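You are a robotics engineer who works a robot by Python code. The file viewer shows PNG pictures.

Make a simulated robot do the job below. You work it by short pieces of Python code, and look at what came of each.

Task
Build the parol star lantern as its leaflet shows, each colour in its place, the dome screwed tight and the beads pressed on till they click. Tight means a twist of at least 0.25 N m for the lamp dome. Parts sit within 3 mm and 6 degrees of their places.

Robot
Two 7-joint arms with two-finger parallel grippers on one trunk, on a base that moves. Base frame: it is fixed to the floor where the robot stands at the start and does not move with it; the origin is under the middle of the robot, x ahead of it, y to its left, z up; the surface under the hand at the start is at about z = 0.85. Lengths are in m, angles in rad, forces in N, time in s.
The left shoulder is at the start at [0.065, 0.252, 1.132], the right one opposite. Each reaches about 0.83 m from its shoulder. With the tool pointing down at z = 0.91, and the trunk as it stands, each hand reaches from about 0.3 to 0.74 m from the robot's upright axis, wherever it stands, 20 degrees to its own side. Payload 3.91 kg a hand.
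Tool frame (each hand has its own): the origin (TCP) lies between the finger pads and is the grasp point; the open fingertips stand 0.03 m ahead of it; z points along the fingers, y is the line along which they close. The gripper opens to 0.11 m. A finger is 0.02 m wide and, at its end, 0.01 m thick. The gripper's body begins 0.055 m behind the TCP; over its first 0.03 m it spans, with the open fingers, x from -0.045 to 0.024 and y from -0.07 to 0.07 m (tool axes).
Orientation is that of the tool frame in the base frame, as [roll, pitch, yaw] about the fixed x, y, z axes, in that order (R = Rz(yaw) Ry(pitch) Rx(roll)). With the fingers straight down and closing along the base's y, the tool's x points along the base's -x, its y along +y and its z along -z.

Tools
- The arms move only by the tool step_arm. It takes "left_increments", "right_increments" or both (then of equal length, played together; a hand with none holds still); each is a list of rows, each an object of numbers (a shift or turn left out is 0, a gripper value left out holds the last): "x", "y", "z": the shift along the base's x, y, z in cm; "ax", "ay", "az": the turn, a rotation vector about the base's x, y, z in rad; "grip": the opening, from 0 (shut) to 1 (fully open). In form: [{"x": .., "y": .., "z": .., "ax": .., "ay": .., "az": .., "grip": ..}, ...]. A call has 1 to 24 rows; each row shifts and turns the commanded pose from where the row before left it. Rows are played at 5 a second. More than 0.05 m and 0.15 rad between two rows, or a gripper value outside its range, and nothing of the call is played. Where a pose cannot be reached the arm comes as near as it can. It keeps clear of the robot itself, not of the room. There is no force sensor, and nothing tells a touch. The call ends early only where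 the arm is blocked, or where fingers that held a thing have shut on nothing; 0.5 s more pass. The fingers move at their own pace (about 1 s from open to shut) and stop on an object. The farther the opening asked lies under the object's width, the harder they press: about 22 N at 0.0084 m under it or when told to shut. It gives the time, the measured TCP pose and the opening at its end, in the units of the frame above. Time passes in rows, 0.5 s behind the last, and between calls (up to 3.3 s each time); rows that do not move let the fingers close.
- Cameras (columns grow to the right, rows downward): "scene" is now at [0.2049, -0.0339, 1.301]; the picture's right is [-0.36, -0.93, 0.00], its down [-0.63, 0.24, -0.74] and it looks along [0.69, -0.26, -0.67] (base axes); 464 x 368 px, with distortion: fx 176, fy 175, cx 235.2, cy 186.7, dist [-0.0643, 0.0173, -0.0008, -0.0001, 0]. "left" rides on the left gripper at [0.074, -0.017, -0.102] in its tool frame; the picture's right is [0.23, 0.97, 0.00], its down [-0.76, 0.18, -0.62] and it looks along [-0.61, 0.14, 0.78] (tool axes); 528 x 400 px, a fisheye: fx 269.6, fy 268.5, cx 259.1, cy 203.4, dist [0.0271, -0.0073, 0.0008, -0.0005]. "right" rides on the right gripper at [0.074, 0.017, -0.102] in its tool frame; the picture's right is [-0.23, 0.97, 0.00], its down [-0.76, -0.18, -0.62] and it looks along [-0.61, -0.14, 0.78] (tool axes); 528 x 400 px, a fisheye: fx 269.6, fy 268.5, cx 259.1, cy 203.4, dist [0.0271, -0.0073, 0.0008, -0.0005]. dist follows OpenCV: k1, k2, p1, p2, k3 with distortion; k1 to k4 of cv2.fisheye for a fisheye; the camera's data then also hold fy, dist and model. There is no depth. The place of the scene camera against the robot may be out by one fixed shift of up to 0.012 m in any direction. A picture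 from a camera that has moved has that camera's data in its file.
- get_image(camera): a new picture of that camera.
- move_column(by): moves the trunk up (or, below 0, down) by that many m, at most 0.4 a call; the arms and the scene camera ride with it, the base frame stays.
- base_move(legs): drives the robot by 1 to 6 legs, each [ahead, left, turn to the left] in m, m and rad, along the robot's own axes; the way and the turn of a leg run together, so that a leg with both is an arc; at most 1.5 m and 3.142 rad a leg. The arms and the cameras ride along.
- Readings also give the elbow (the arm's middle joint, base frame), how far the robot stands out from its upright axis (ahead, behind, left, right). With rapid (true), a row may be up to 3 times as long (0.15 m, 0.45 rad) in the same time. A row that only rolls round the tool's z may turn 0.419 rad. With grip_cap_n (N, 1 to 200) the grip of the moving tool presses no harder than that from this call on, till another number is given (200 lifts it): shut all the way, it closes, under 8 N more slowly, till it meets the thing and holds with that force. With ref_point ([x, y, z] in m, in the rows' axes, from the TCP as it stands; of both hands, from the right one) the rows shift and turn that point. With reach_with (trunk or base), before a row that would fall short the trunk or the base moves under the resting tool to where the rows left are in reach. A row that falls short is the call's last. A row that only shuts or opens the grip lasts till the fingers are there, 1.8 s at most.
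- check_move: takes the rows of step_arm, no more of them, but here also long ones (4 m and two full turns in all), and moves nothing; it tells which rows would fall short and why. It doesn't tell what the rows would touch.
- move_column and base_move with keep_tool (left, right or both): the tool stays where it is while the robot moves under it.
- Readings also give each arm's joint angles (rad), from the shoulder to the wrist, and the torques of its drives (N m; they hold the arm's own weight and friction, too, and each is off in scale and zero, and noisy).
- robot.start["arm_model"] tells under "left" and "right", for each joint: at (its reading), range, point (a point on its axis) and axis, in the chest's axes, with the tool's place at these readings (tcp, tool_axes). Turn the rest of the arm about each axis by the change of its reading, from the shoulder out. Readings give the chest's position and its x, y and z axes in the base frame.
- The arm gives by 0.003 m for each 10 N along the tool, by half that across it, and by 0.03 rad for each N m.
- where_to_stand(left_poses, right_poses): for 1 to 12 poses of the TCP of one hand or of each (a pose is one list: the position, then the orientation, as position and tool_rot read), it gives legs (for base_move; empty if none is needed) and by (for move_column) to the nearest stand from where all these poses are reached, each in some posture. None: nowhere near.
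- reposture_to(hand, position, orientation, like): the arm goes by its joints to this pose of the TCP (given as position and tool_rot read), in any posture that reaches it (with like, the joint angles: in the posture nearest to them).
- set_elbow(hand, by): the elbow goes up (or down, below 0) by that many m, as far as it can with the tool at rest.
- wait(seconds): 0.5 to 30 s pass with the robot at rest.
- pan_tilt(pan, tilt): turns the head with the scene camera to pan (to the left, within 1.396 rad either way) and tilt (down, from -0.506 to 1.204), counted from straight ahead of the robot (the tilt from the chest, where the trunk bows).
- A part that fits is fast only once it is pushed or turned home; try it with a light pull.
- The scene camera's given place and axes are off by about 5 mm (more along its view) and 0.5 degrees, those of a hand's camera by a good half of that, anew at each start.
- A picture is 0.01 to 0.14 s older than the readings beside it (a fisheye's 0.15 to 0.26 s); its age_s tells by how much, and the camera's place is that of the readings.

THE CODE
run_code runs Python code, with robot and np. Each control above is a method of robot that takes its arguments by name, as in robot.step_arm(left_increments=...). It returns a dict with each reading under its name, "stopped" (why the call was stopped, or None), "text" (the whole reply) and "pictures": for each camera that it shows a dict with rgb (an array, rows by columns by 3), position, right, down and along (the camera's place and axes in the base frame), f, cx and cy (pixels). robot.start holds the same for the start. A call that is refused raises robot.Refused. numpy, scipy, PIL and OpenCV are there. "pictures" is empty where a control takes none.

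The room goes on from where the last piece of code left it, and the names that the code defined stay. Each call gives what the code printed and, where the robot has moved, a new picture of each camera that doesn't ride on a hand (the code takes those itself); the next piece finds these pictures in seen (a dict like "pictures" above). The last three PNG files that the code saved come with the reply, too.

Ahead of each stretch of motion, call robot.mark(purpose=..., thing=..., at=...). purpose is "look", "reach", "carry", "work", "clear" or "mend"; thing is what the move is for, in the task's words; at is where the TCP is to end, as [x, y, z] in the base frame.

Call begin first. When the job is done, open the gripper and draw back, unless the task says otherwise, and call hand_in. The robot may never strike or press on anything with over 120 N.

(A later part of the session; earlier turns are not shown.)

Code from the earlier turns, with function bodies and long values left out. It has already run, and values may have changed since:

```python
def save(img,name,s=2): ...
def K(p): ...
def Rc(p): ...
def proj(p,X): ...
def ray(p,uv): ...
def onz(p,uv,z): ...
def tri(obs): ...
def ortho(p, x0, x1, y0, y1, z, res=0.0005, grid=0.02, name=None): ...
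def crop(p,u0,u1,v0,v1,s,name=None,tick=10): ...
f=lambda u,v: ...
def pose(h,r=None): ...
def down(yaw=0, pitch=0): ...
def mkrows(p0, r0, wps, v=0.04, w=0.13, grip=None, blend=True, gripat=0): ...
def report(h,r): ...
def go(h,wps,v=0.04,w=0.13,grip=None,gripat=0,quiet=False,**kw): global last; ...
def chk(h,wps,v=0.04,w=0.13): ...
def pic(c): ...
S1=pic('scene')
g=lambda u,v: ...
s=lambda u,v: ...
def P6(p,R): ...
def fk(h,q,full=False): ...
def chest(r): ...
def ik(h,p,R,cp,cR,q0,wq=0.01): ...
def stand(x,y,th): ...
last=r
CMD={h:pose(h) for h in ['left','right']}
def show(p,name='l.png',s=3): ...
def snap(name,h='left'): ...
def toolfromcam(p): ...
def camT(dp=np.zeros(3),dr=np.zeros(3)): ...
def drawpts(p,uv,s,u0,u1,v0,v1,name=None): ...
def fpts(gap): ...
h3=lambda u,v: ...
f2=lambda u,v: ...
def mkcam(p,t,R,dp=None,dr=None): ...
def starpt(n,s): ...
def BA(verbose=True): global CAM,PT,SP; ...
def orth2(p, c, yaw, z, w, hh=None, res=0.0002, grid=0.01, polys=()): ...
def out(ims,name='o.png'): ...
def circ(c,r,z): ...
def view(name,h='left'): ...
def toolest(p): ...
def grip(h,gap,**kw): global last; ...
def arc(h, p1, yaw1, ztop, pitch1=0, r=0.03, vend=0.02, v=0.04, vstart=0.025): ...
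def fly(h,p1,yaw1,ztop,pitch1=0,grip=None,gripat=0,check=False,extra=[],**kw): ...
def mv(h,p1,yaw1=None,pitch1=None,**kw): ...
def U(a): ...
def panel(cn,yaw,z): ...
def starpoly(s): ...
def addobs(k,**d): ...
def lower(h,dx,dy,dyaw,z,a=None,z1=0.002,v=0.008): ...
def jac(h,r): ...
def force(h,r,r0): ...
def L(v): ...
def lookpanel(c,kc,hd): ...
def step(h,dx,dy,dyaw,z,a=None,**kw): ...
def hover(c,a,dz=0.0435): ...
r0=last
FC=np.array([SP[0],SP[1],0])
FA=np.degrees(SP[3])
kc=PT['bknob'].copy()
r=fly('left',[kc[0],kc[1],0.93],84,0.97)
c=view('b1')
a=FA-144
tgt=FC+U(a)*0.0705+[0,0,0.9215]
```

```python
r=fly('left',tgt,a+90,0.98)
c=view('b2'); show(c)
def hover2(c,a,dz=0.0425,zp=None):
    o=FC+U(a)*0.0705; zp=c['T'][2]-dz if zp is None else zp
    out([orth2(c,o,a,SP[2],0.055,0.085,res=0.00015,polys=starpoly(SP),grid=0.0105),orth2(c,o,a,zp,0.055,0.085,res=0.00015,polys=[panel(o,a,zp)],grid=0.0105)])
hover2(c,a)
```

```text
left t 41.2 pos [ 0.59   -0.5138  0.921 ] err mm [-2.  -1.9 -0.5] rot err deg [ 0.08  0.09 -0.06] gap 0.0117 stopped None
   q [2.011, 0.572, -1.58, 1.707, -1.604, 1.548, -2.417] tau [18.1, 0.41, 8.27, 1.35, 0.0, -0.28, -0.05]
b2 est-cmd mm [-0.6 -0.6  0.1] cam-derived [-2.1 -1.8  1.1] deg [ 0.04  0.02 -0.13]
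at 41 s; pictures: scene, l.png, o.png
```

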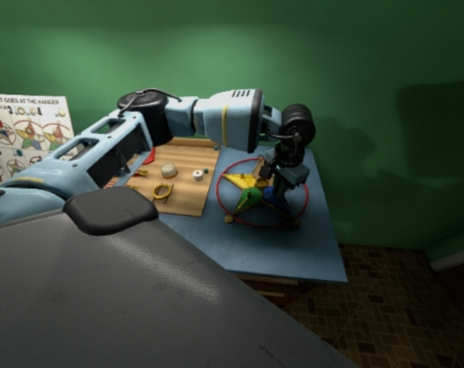

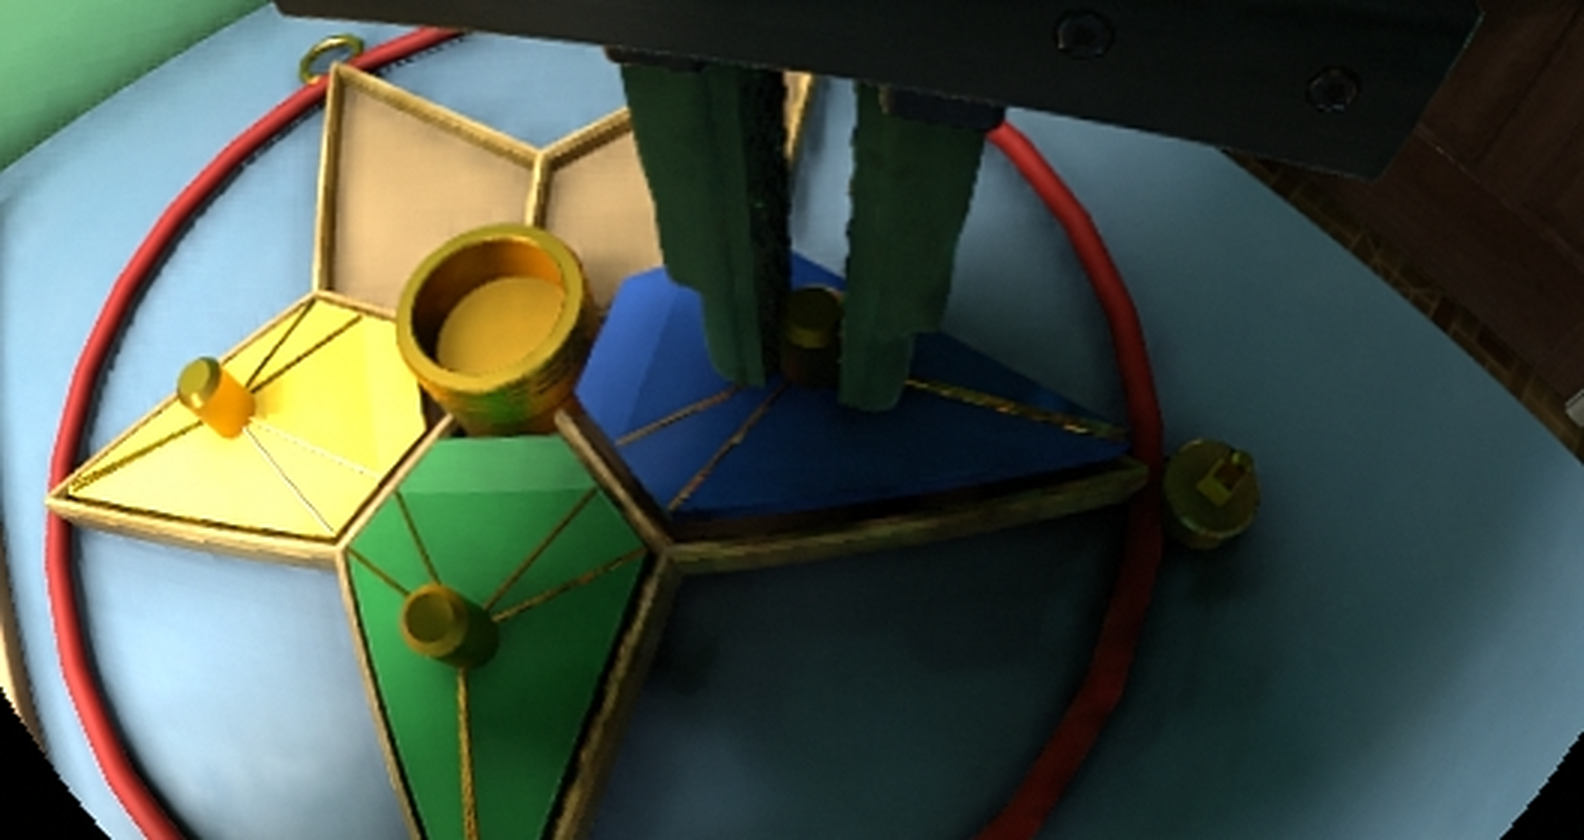

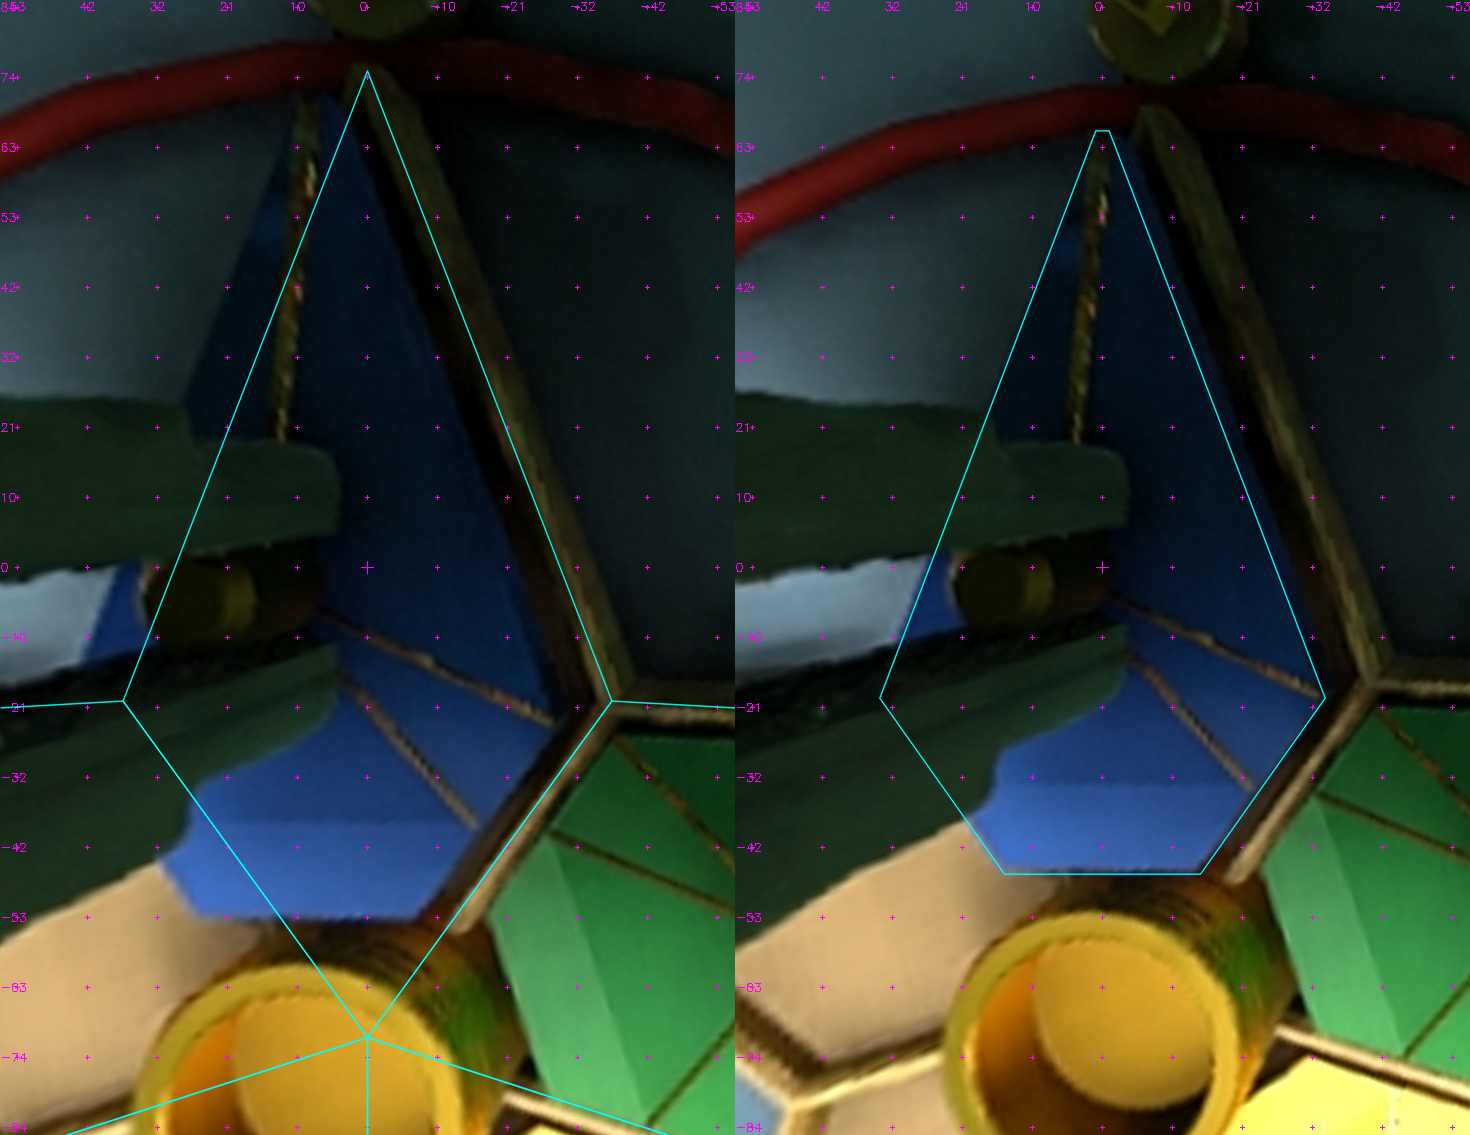

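```python
r0=last
r=lower('left',-1.0,-0.2,0.1,0.9055,a=a); force('left',r,r0)
c=view('b3')
def gam(im,gm=0.6): return np.clip((im/255.)**gm*255,0,255).astype(np.uint8)
out([gam(orth2(c,FC+U(a)*0.08,a,SP[2],0.05,0.08,res=0.00016))])
addobs('b2',RW=(541,158),RY=(316,293),YG=(341,546),GB=(667,546),R=(335,68),Y=(50,498),pegR=(1215,487),hang=(332,58))
BA(False); FC=np.array([SP[0],SP[1],0]); FA=np.degrees(SP[3])
print(last['left_elbow'])
```

```text
left t 42.3 pos [ 0.5914 -0.5124  0.9082] err mm [-1.3 -1.2  2.7] rot err deg [-0.01  0.02 -0.16] gap 0.0117 stopped None
   q [1.988, 0.576, -1.59, 1.705, -1.627, 1.525, -2.419] tau [16.59, 0.1, 7.04, 1.16, 0.09, 0.01, -0.2]
force by tool N [-0.3  1.2 -2.9] dtau [-1.51 -0.31 -1.23 -0.19  0.09  0.29 -0.15]
b3 est-cmd mm [-0.4 -0.4  0.7] cam-derived [-1.4 -1.7  2.2] deg [-0.    0.01 -0.11]
rms 0.8440871459686946 dp [0.0002 0.0016 0.0016] [0.0004 0.0002 0.0006] dr [-0.0034 -0.0044  0.0014] [0.0011 0.0017 0.0012] fing [ 0.0012 -0.0001 -0.0006] 
star [ 0.6522 -0.4747  0.863  -0.0746  0.1448  0.0622] [0.0004 0.0004 0.0008 0.0016 0.0004 0.0002]
[0.6154, -0.2034, 1.1163]
at 42 s; pictures: scene, o.png
```

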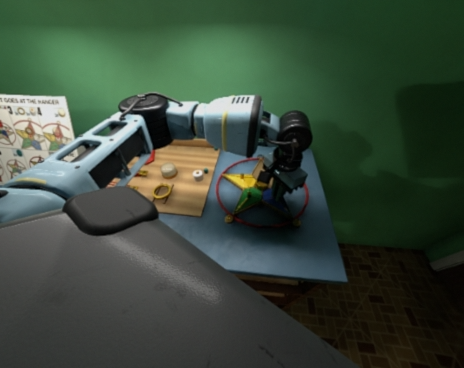

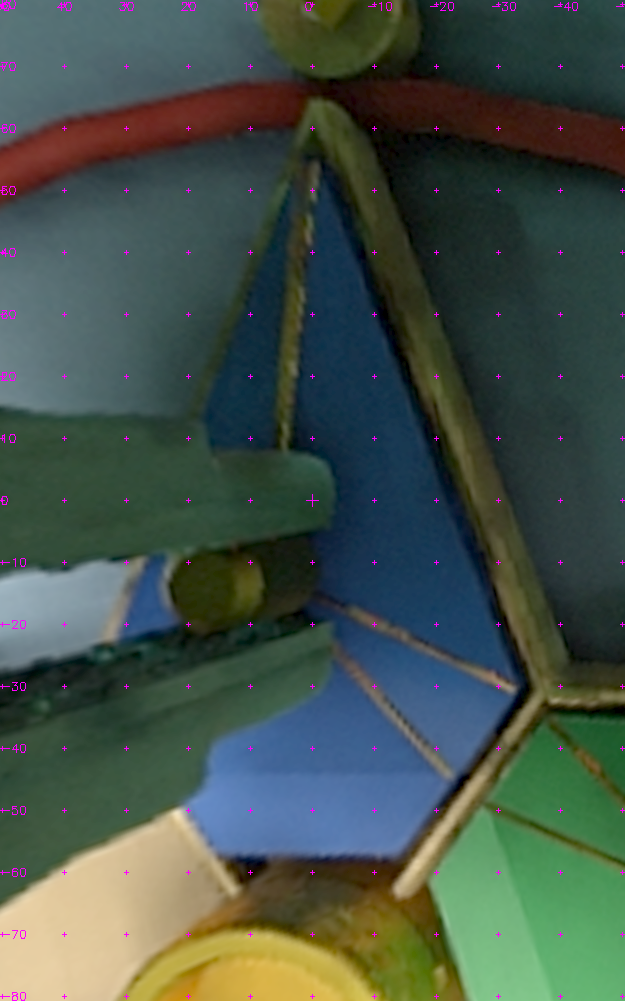

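```python
robot.mark(purpose='clear',thing='blue star point',at=L(CMD['left'][0]+[0,0,0.05]))
grip('left',0.03)
c=view('b4'); out([gam(orth2(c,FC+U(a)*0.08,a,SP[2],0.05,0.08,res=0.00016))],'a.png')
kc=PT['rknob'].copy()
robot.mark(purpose='reach',thing='red star point',at=L([kc[0],kc[1],0.9075]))
r=fly('left',[kc[0],kc[1],0.93],-6,0.97)
c=view('r0'); show(c)
def lookpanel(c,kc,hd): out([orth2(c,kc,hd,0.865,0.05,0.075,res=0.00016,polys=[circ(kc,.006,.8905),panel(kc,hd,.865)]),orth2(c,kc,hd,0.865,0.05,0.075,res=0.00016)])
lookpanel(c,kc,-6); print(last['left_elbow'])
```

```text
left t 42.9 pos [ 0.5908 -0.5114  0.9048] err mm [-1.9 -0.2 -0.7] rot err deg [ 0.13 -0.1   0.01] gap 0.0299 stopped None
   q [1.984, 0.576, -1.593, 1.703, -1.63, 1.524, -2.417] tau [18.4, -0.61, 8.67, 1.34, 0.07, -0.26, -0.13]
b4 est-cmd mm [-0.5 -0.  -0. ] cam-derived [-1.3  0.2  0.4] deg [ 0.07 -0.1  -0.01]
left t 46.8 pos [ 0.8092 -0.0389  0.9303] err mm [-2.9 -0.1  0.3] rot err deg [ 0.12  0.22 -0.34] gap 0.0299 stopped None
   q [1.892, 1.471, -1.438, 1.323, -1.581, 1.553, -2.789] tau [9.42, 2.91, 7.69, 1.16, -0.02, -0.3, -0.06]
r0 est-cmd mm [-0.7 -0.2  0.1] cam-derived [-2.1 -0.9  0.4] deg [ 0.16  0.19 -0.29]
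[0.5221, 0.0715, 1.1284]
at 47 s; pictures: scene, a.png, l.png, o.png
```

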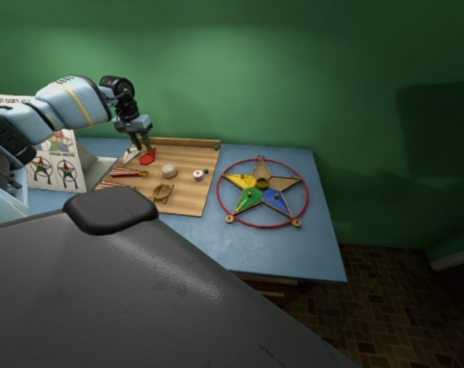

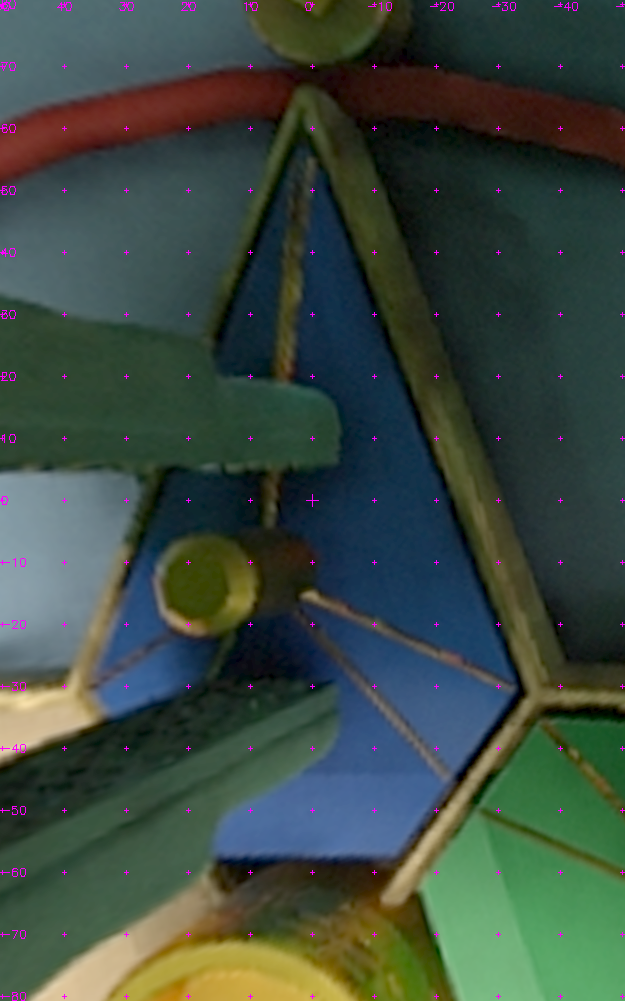

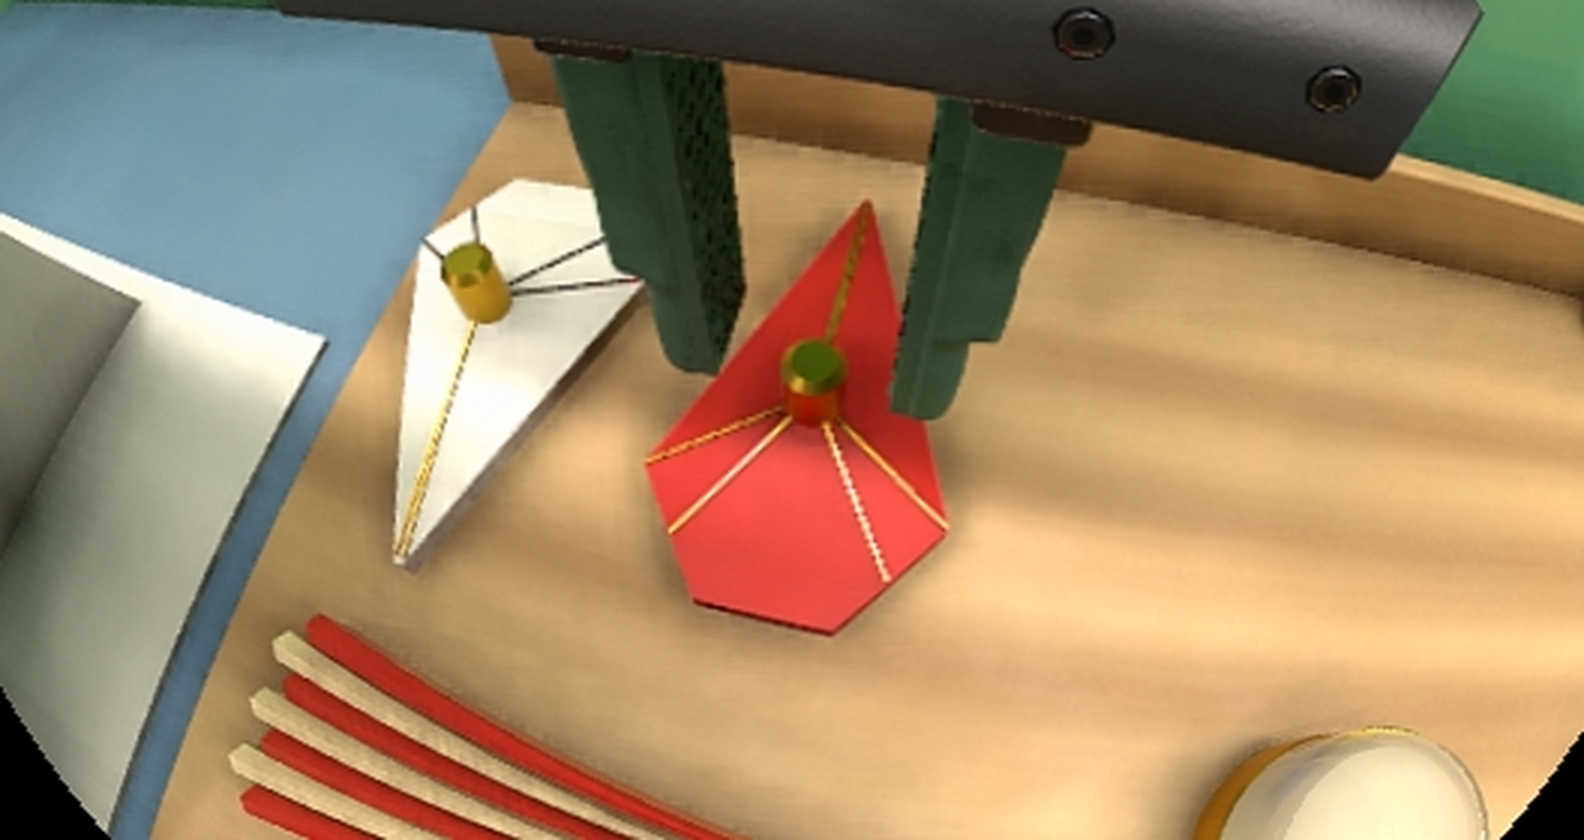

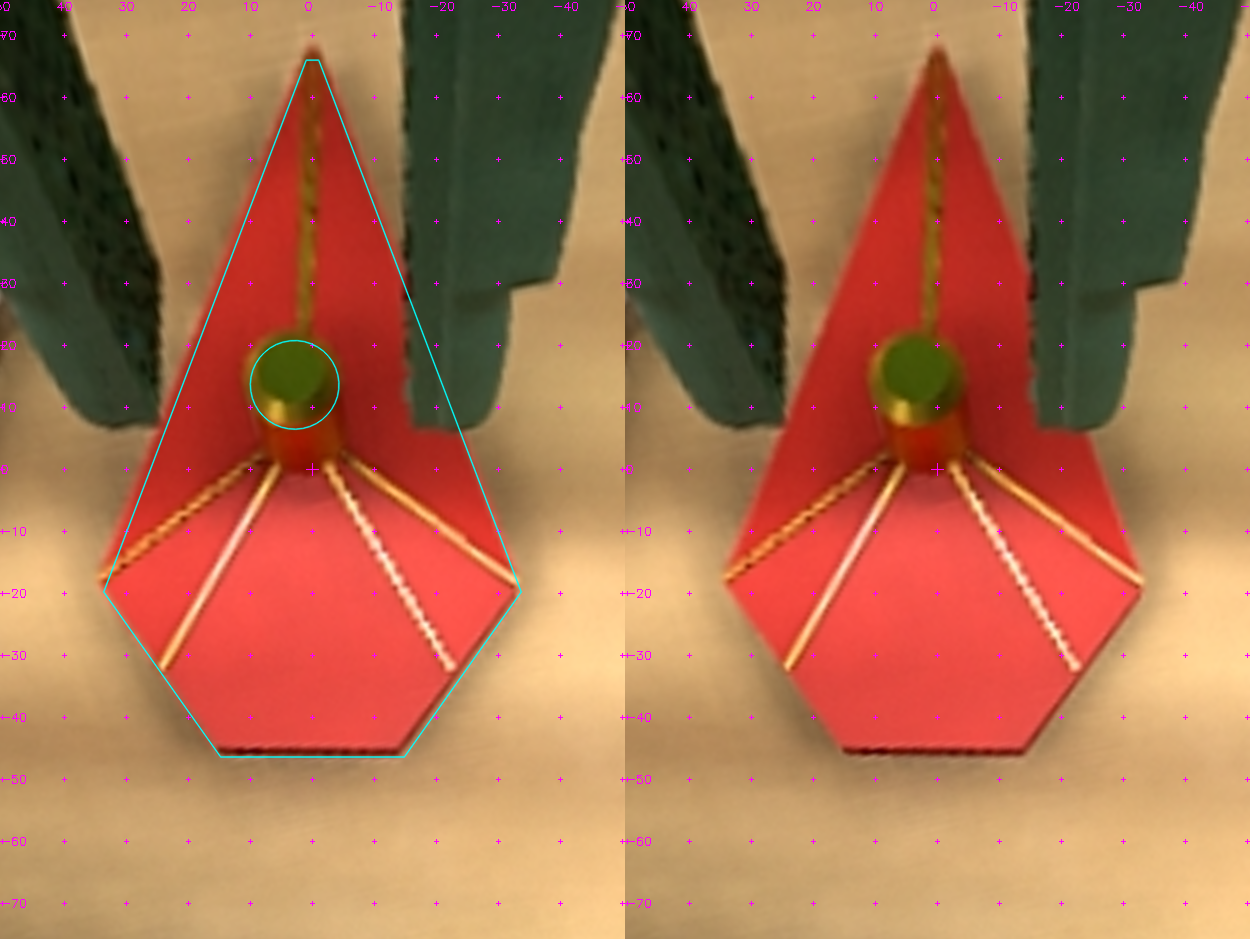

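```python
addobs('r0',rknob=(816,360),wknob=(467,260),wtip=(399,560))
Sred=pic('scene'); rred=last
step('left',1.9,0.7,-0.4,0.9075,v=0.015)
grip('left',0)
a=FA; tgt=FC+U(a)*0.0707+[0.001,0.0005,0.921]
robot.mark(purpose='carry',thing='red star point',at=L(FC+U(a)*0.07+[0,0,0.906]))
r=fly('left',tgt,a,0.975)
c=view('r2'); show(c); hover2(c,a)
out([orth2(c,FC+U(a)*0.05,a,SP[2],0.15,0.04,polys=starpoly(SP))],'a.png')
```

```text
left t 48.0 pos [ 0.8109 -0.0377  0.9078] err mm [-3.2  0.6  0.3] rot err deg [0.17 0.21 0.06] gap 0.0299 stopped None
   q [1.845, 1.459, -1.456, 1.304, -1.571, 1.492, -2.798] tau [9.91, 3.68, 8.01, 1.07, 0.07, -0.21, -0.03]
left t 48.5 pos [ 0.8109 -0.0377  0.9079] err mm [-3.2  0.6  0.4] rot err deg [0.12 0.22 0.06] gap 0.0117 stopped None
   q [1.847, 1.459, -1.456, 1.306, -1.571, 1.492, -2.798] tau [9.49, 3.24, 7.55, 0.71, 0.07, -0.19, -0.07]
left t 52.2 pos [ 0.7209 -0.48    0.923 ] err mm [-2.8 -0.5  2. ] rot err deg [-0.09  0.01 -0.35] gap 0.0117 stopped None
   q [1.93, 0.614, -1.442, 1.323, -1.676, 1.606, -1.909] tau [20.27, 0.63, 8.22, 1.69, 0.08, -0.18, -0.13]
r2 est-cmd mm [-0.6 -0.2  0.6] cam-derived [-0.9 -0.6  1.8] deg [-0.08 -0.07 -0.26]
at 52 s; pictures: scene, l.png, o.png, a.png
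```

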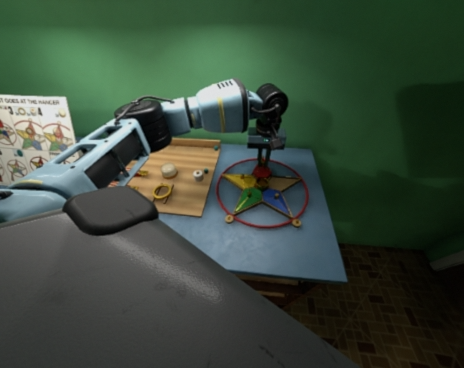

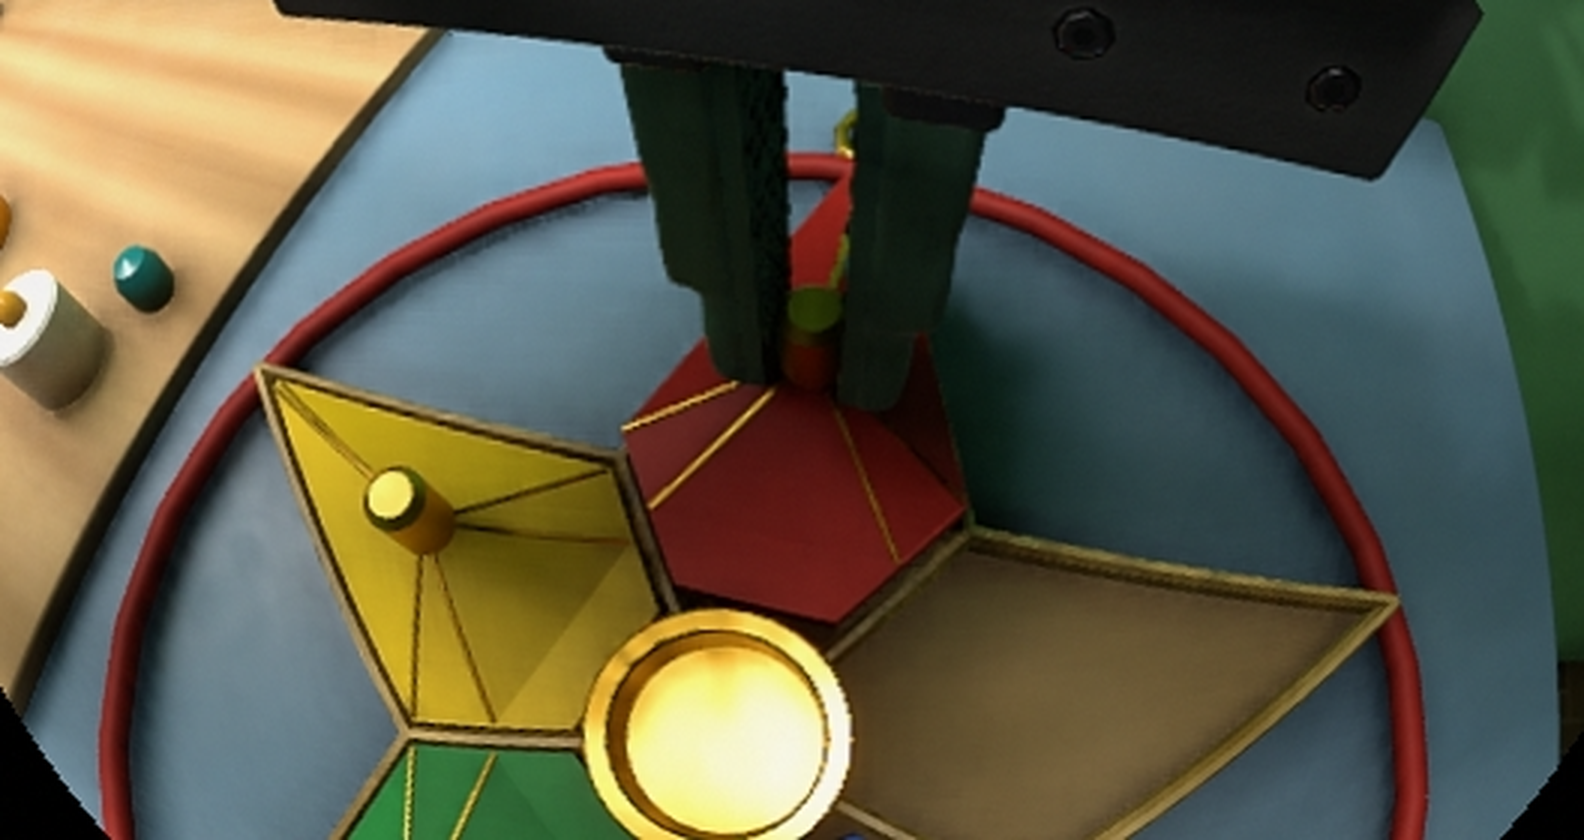

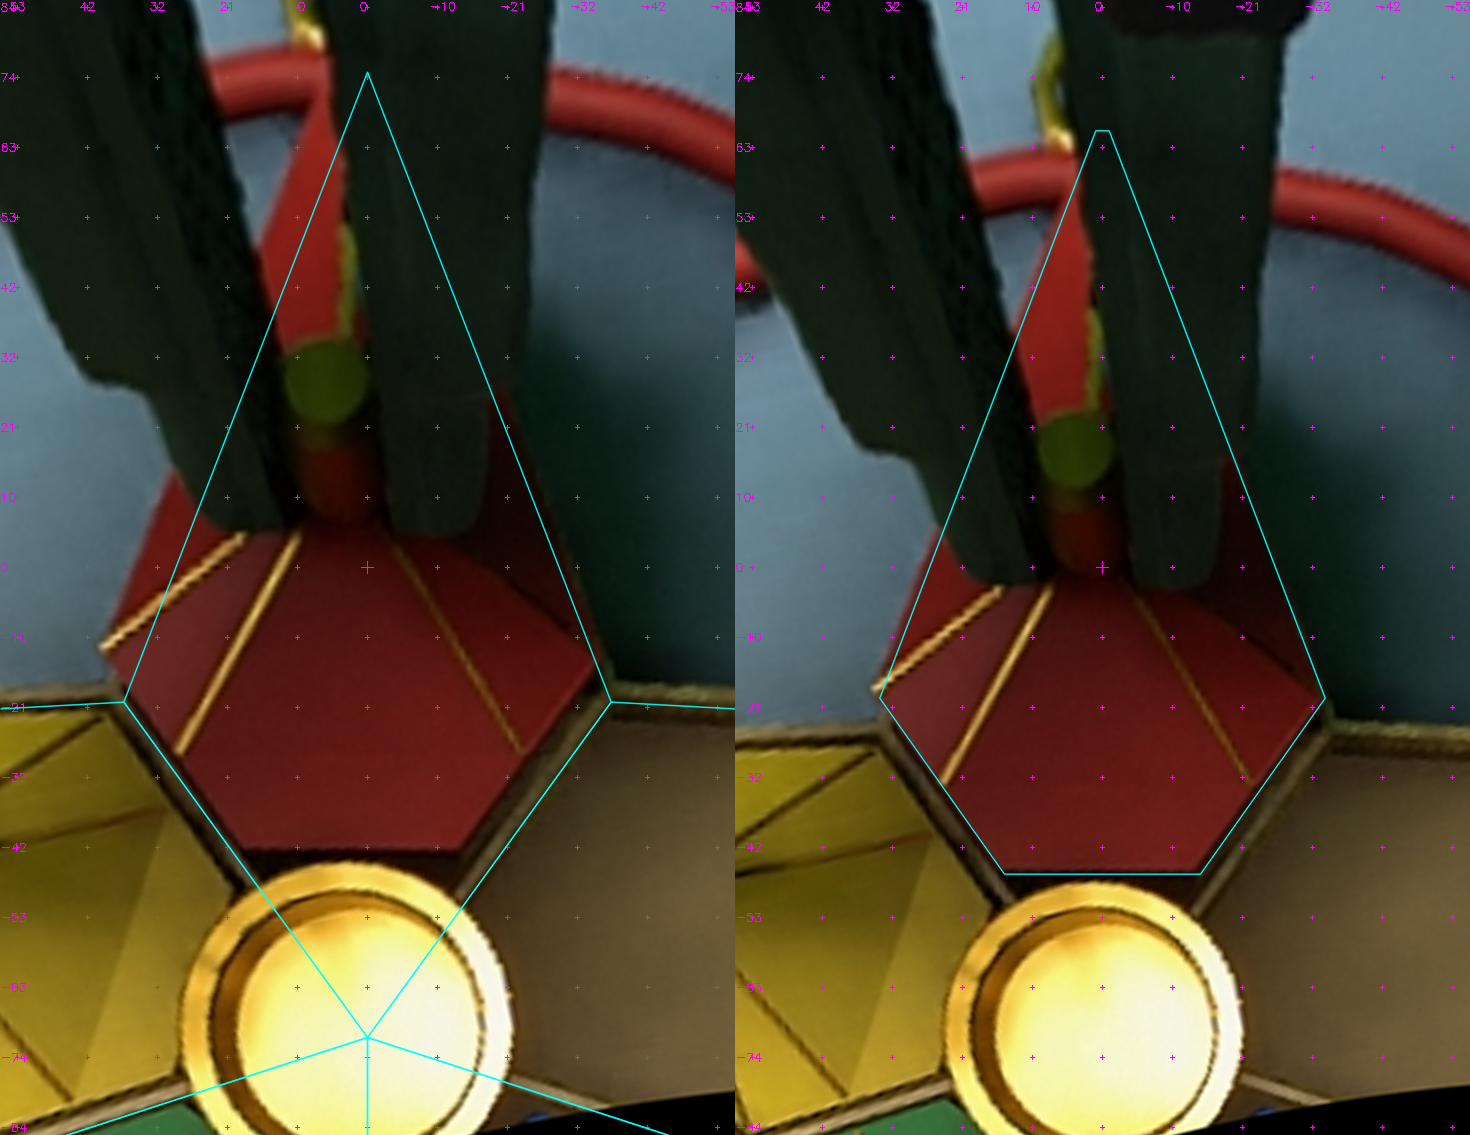

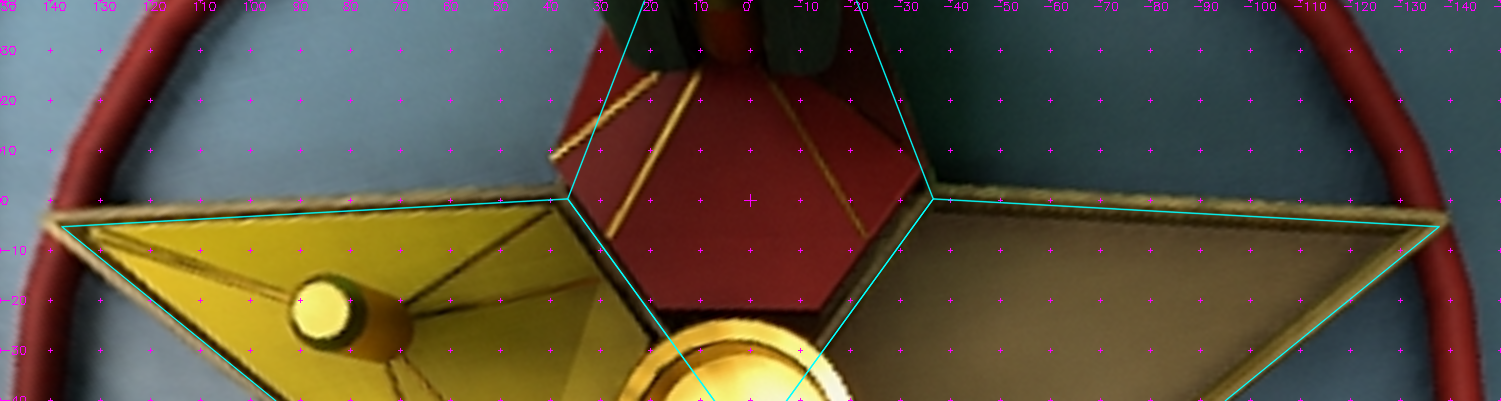

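```python
r0=last
r=lower('left',0.9,0.2,0.3,0.906,a=a); force('left',r,r0)
c=view('r3'); out([gam(orth2(c,FC+U(a)*0.08,a,SP[2],0.05,0.08,res=0.00016))])
addobs('r2',RY=(619,459),RW=(970,532),Y=(260,368),W=(1395,601),YG=(405,735),bead2=(144,279),flame=(8,307))
BA(False); FC=np.array([SP[0],SP[1],0]); FA=np.degrees(SP[3])
print('leaflet base corner',onz(CAM['r0'],[h3(326,340),h3(110,835)],0.851),PT['wknob'],PT['wtip'])
S3=pic('scene'); A=crop(S3,0,130,80,200,6); B=crop(S1,100,160,110,230,6); out([A,B],'a.png')
print(tri([(S1,(121.5,124.3)),(S3,(67,97))]))
cp,cR=chest(rred); pp=fk('left',rred['left_joint angles'],True)[2]; pp=cp+pp@cR.T; print(pp)
drawpts(Sred,proj(Sred,pp),6,0,200,50,200,'b.png');
```

```text
left t 53.5 pos [ 0.7226 -0.48    0.9072] err mm [-2.  -0.7  1.2] rot err deg [ 0.05  0.17 -0.07] gap 0.0117 stopped None
   q [1.908, 0.611, -1.449, 1.312, -1.688, 1.583, -1.908] tau [19.87, 0.23, 7.62, 1.42, 0.12, -0.23, -0.13]
force by tool N [ 0.  -0.3 -1.3] dtau [-0.4  -0.4  -0.6  -0.27  0.04 -0.05  0.  ]
r3 est-cmd mm [-0.6 -0.2  0.4] cam-derived [-1.8 -1.   1.6] deg [ 0.03  0.11 -0.08]
rms 0.8380066345597263 dp [0.0004 0.0015 0.0016] [0.0004 0.0002 0.0006] dr [-0.0038 -0.0053  0.0015] [0.001  0.0016 0.0011] fing [ 0.0012 -0.0001 -0.0005] 
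star [ 0.6524 -0.4746  0.8633 -0.0745  0.1448  0.0623] [0.0003 0.0003 0.0008 0.0014 0.0003 0.0002]
leaflet base corner [[0.8213 0.1029 0.851 ]
 [0.6676 0.1188 0.851 ]] [0.8286 0.0428 0.8902] [0.7635 0.0476 0.865 ]
(array([0.7873, 0.1022, 1.1   ]), [array([0.2, 0.4]), array([-0.2, -0.5])])
[[ 0.2411 -0.22    1.1343]
 [ 0.2812 -0.1627  1.1343]
 [ 0.3462 -0.0869  1.1329]
 [ 0.5207  0.0703  1.1288]
 [ 0.6221  0.0533  1.1265]
 [ 0.8091 -0.0397  1.122 ]
 [ 0.8089 -0.0397  1.0671]]
at 54 s; pictures: scene, o.png, a.png, b.png
```

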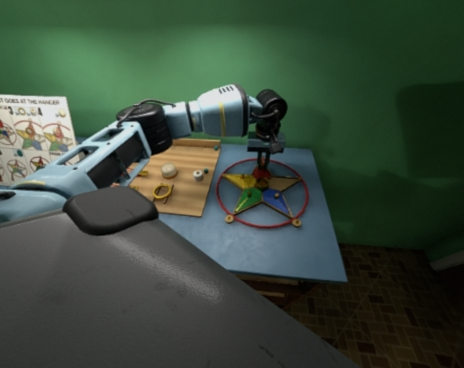

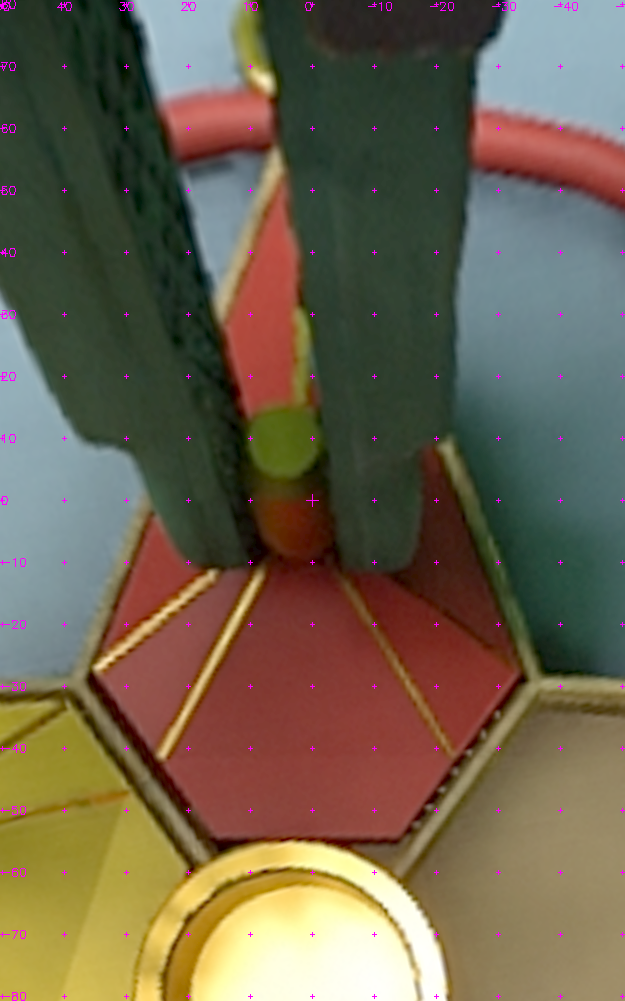

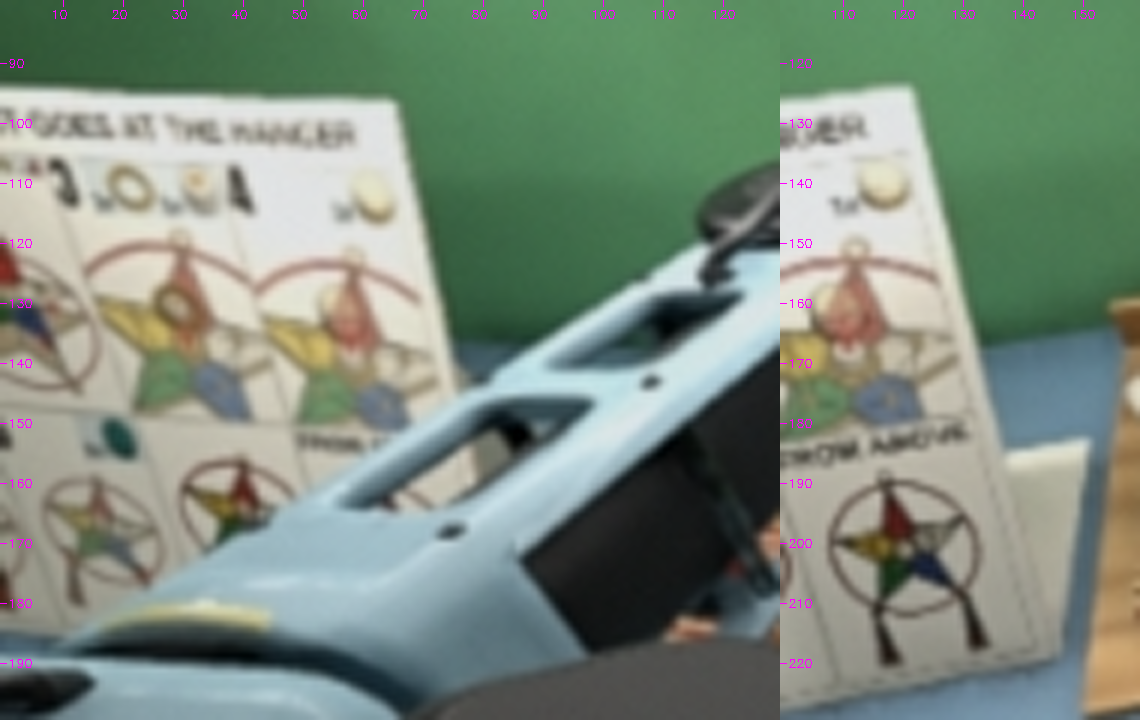

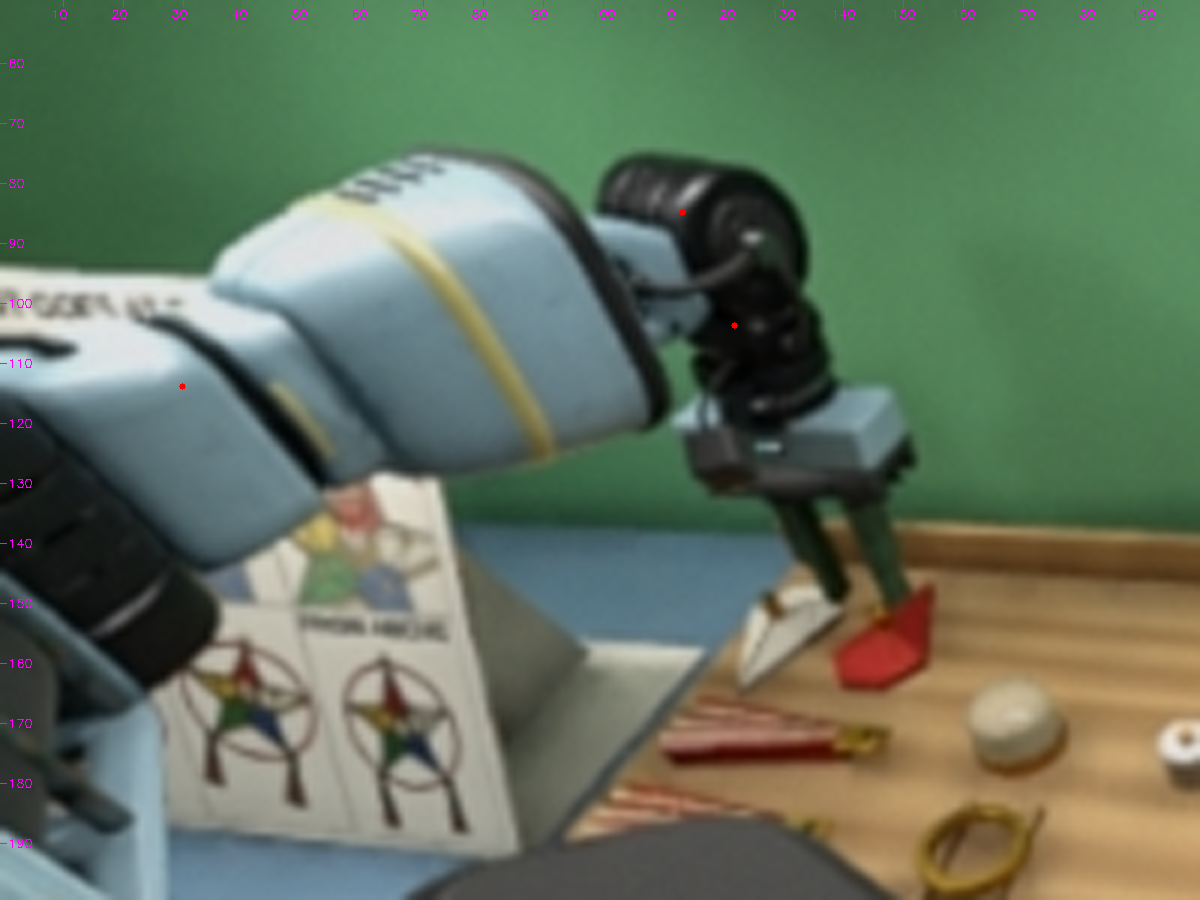

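```python
robot.mark(purpose='clear',thing='red star point',at=L(CMD['left'][0]+[0,0,0.05]))
grip('left',0.03)
c=view('r4'); out([gam(orth2(c,FC+U(a)*0.08,a,SP[2],0.05,0.08,res=0.00016))],'a.png')
print('wall',onz(CAM['b0'],[h3(1330,600),h3(1300,250)],0.849))
kc=PT['wknob'].copy(); lookpanel(CAM['r0'],kc,174)
def tcp_for(pt,yaw,pitch,back): return np.array(pt)-down(yaw,pitch).apply([0,0,back])
wg=tcp_for([kc[0],kc[1],0.885],84,20,0.024); print(wg)
fly('left',wg+[0,0,0.022],84,0.97,pitch1=20,check=True)
cp,cR=chest(last); q,e1,e2=ik('left',wg,down(84,20),cp,cR,np.array(rred['left_joint angles'])); print(q,e1,cp+fk('left',q,True)[2]@cR.T)
a=FA-72; wp_=tcp_for(FC+U(a)*0.07+[0,0,0.884],a+270,20,0.024)
q,e1,e2=ik('left',wp_,down(a+270,20),cp,cR,np.r_[last['left_joint angles'][:6],1.5]); print(q,e1)
```

```text
left t 54.1 pos [ 0.7226 -0.4799  0.9071] err mm [-2.  -0.6  1.1] rot err deg [ 0.1   0.17 -0.07] gap 0.0296 stopped None
   q [1.908, 0.611, -1.449, 1.312, -1.688, 1.583, -1.908] tau [20.26, 0.09, 7.87, 1.96, 0.02, -0.24, -0.05]
r4 est-cmd mm [-0.6 -0.2  0.4] cam-derived [-1.8 -1.   1.5] deg [ 0.06  0.11 -0.08]
wall [[ 0.9366 -0.1491  0.849 ]
 [ 0.9518 -0.038   0.849 ]]
[0.8277 0.0346 0.9076]
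17 every row is in reach
[ 1.8646  1.4389 -1.5101  1.2325 -1.887   1.5588 -1.2509] 0.0006738478396389528 [[ 0.242  -0.2208  1.1335]
 [ 0.2821 -0.1635  1.1335]
 [ 0.3494 -0.0898  1.1311]
 [ 0.5285  0.0619  1.122 ]
 [ 0.6302  0.0512  1.1109]
 [ 0.821  -0.03    1.0861]
 [ 0.8229 -0.0113  1.0344]]
[ 1.8525  0.4281 -1.3402  1.0379 -1.4504  1.6529  1.4567] 0.0025985323436795126
at 54 s; pictures: scene, a.png, o.png
```

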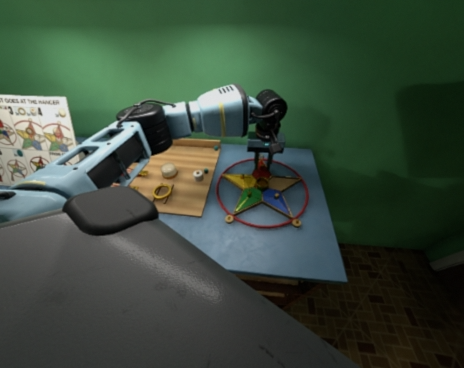

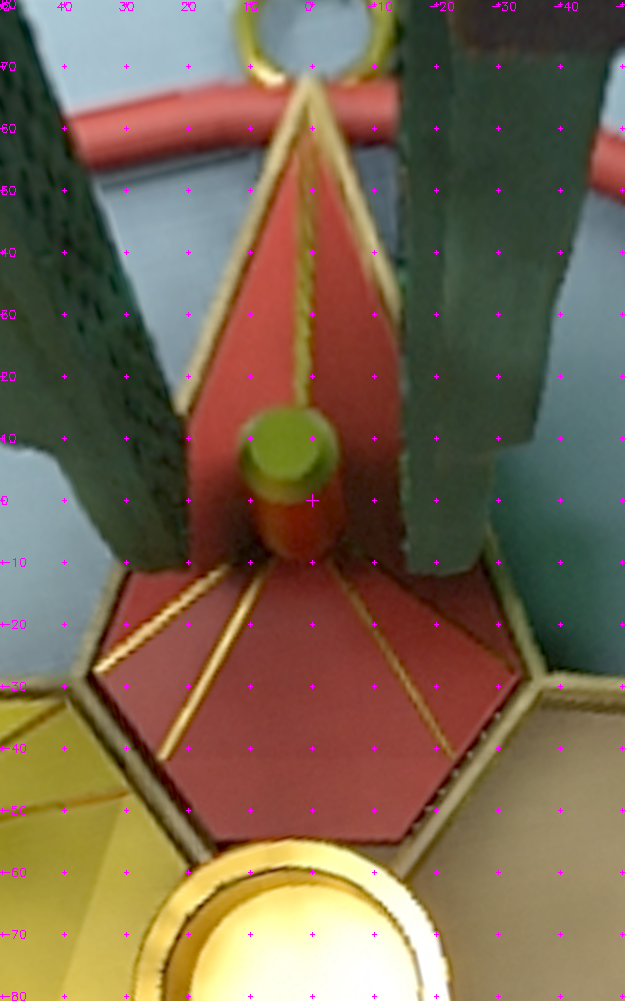

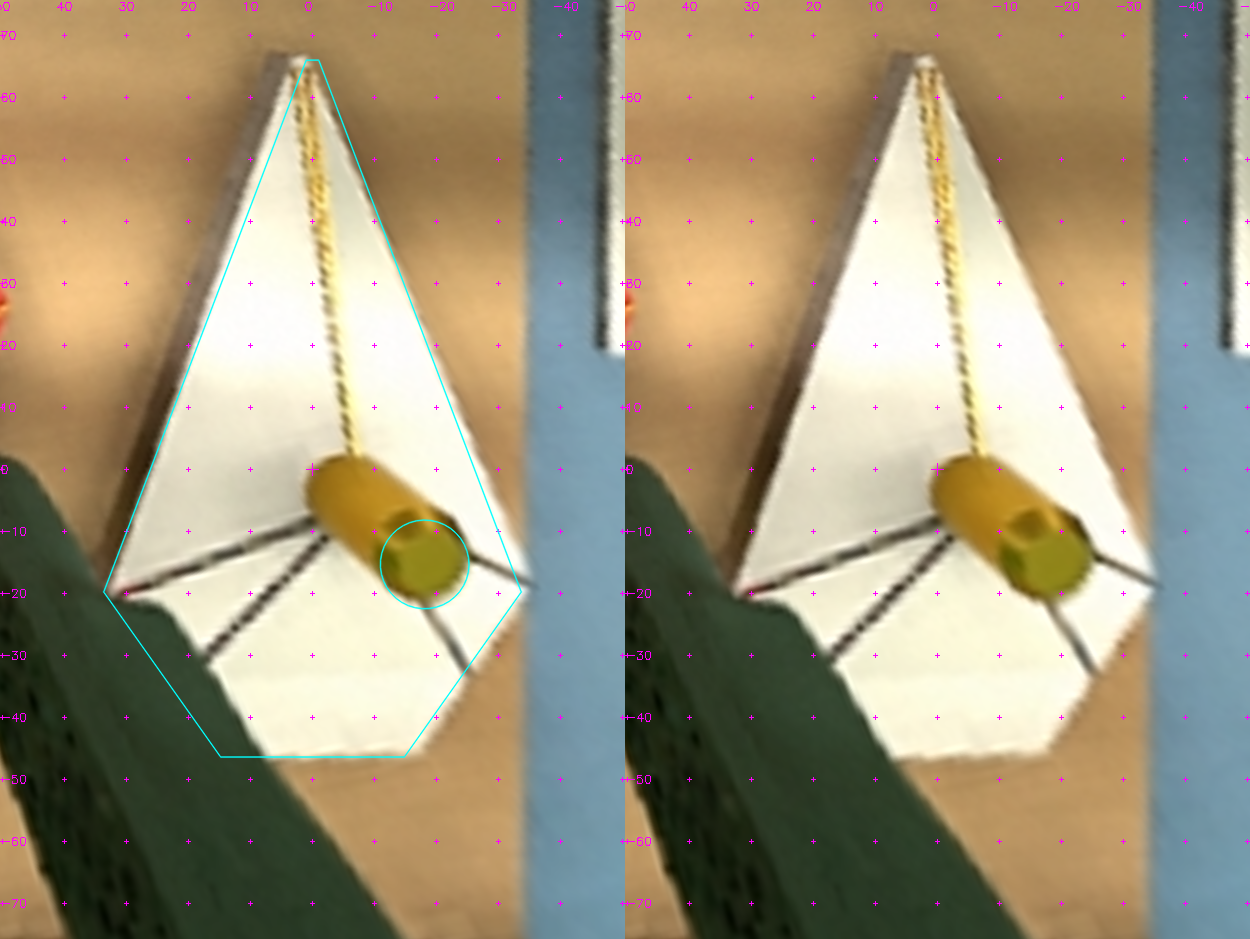

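```python
wg=tcp_for([kc[0]+0.001,kc[1]+0.0005,0.885],85.7,20,0.024)
robot.mark(purpose='reach',thing='white star point',at=L(wg))
r=fly('left',wg+[0,0,0.022],85.7,0.97,pitch1=20)
c=view('w0'); show(c); lookpanel(c,kc,175.7); print(last['left_elbow'])
```

```text
left t 57.9 pos [0.827  0.0342 0.9299] err mm [-2.  -0.9  0.3] rot err deg [-0.12 -0.02  0.04] gap 0.0296 stopped None
   q [1.815, 1.44, -1.386, 1.236, -1.915, 1.637, -1.244] tau [9.6, 3.8, 7.46, 0.98, -0.19, -0.18, -0.11]
w0 est-cmd mm [-0.5 -0.2  0.2] cam-derived [-1.6 -0.4  0.9] deg [-0.06 -0.02  0.  ]
[0.5277, 0.064, 1.1226]
at 58 s; pictures: scene, l.png, o.png
```

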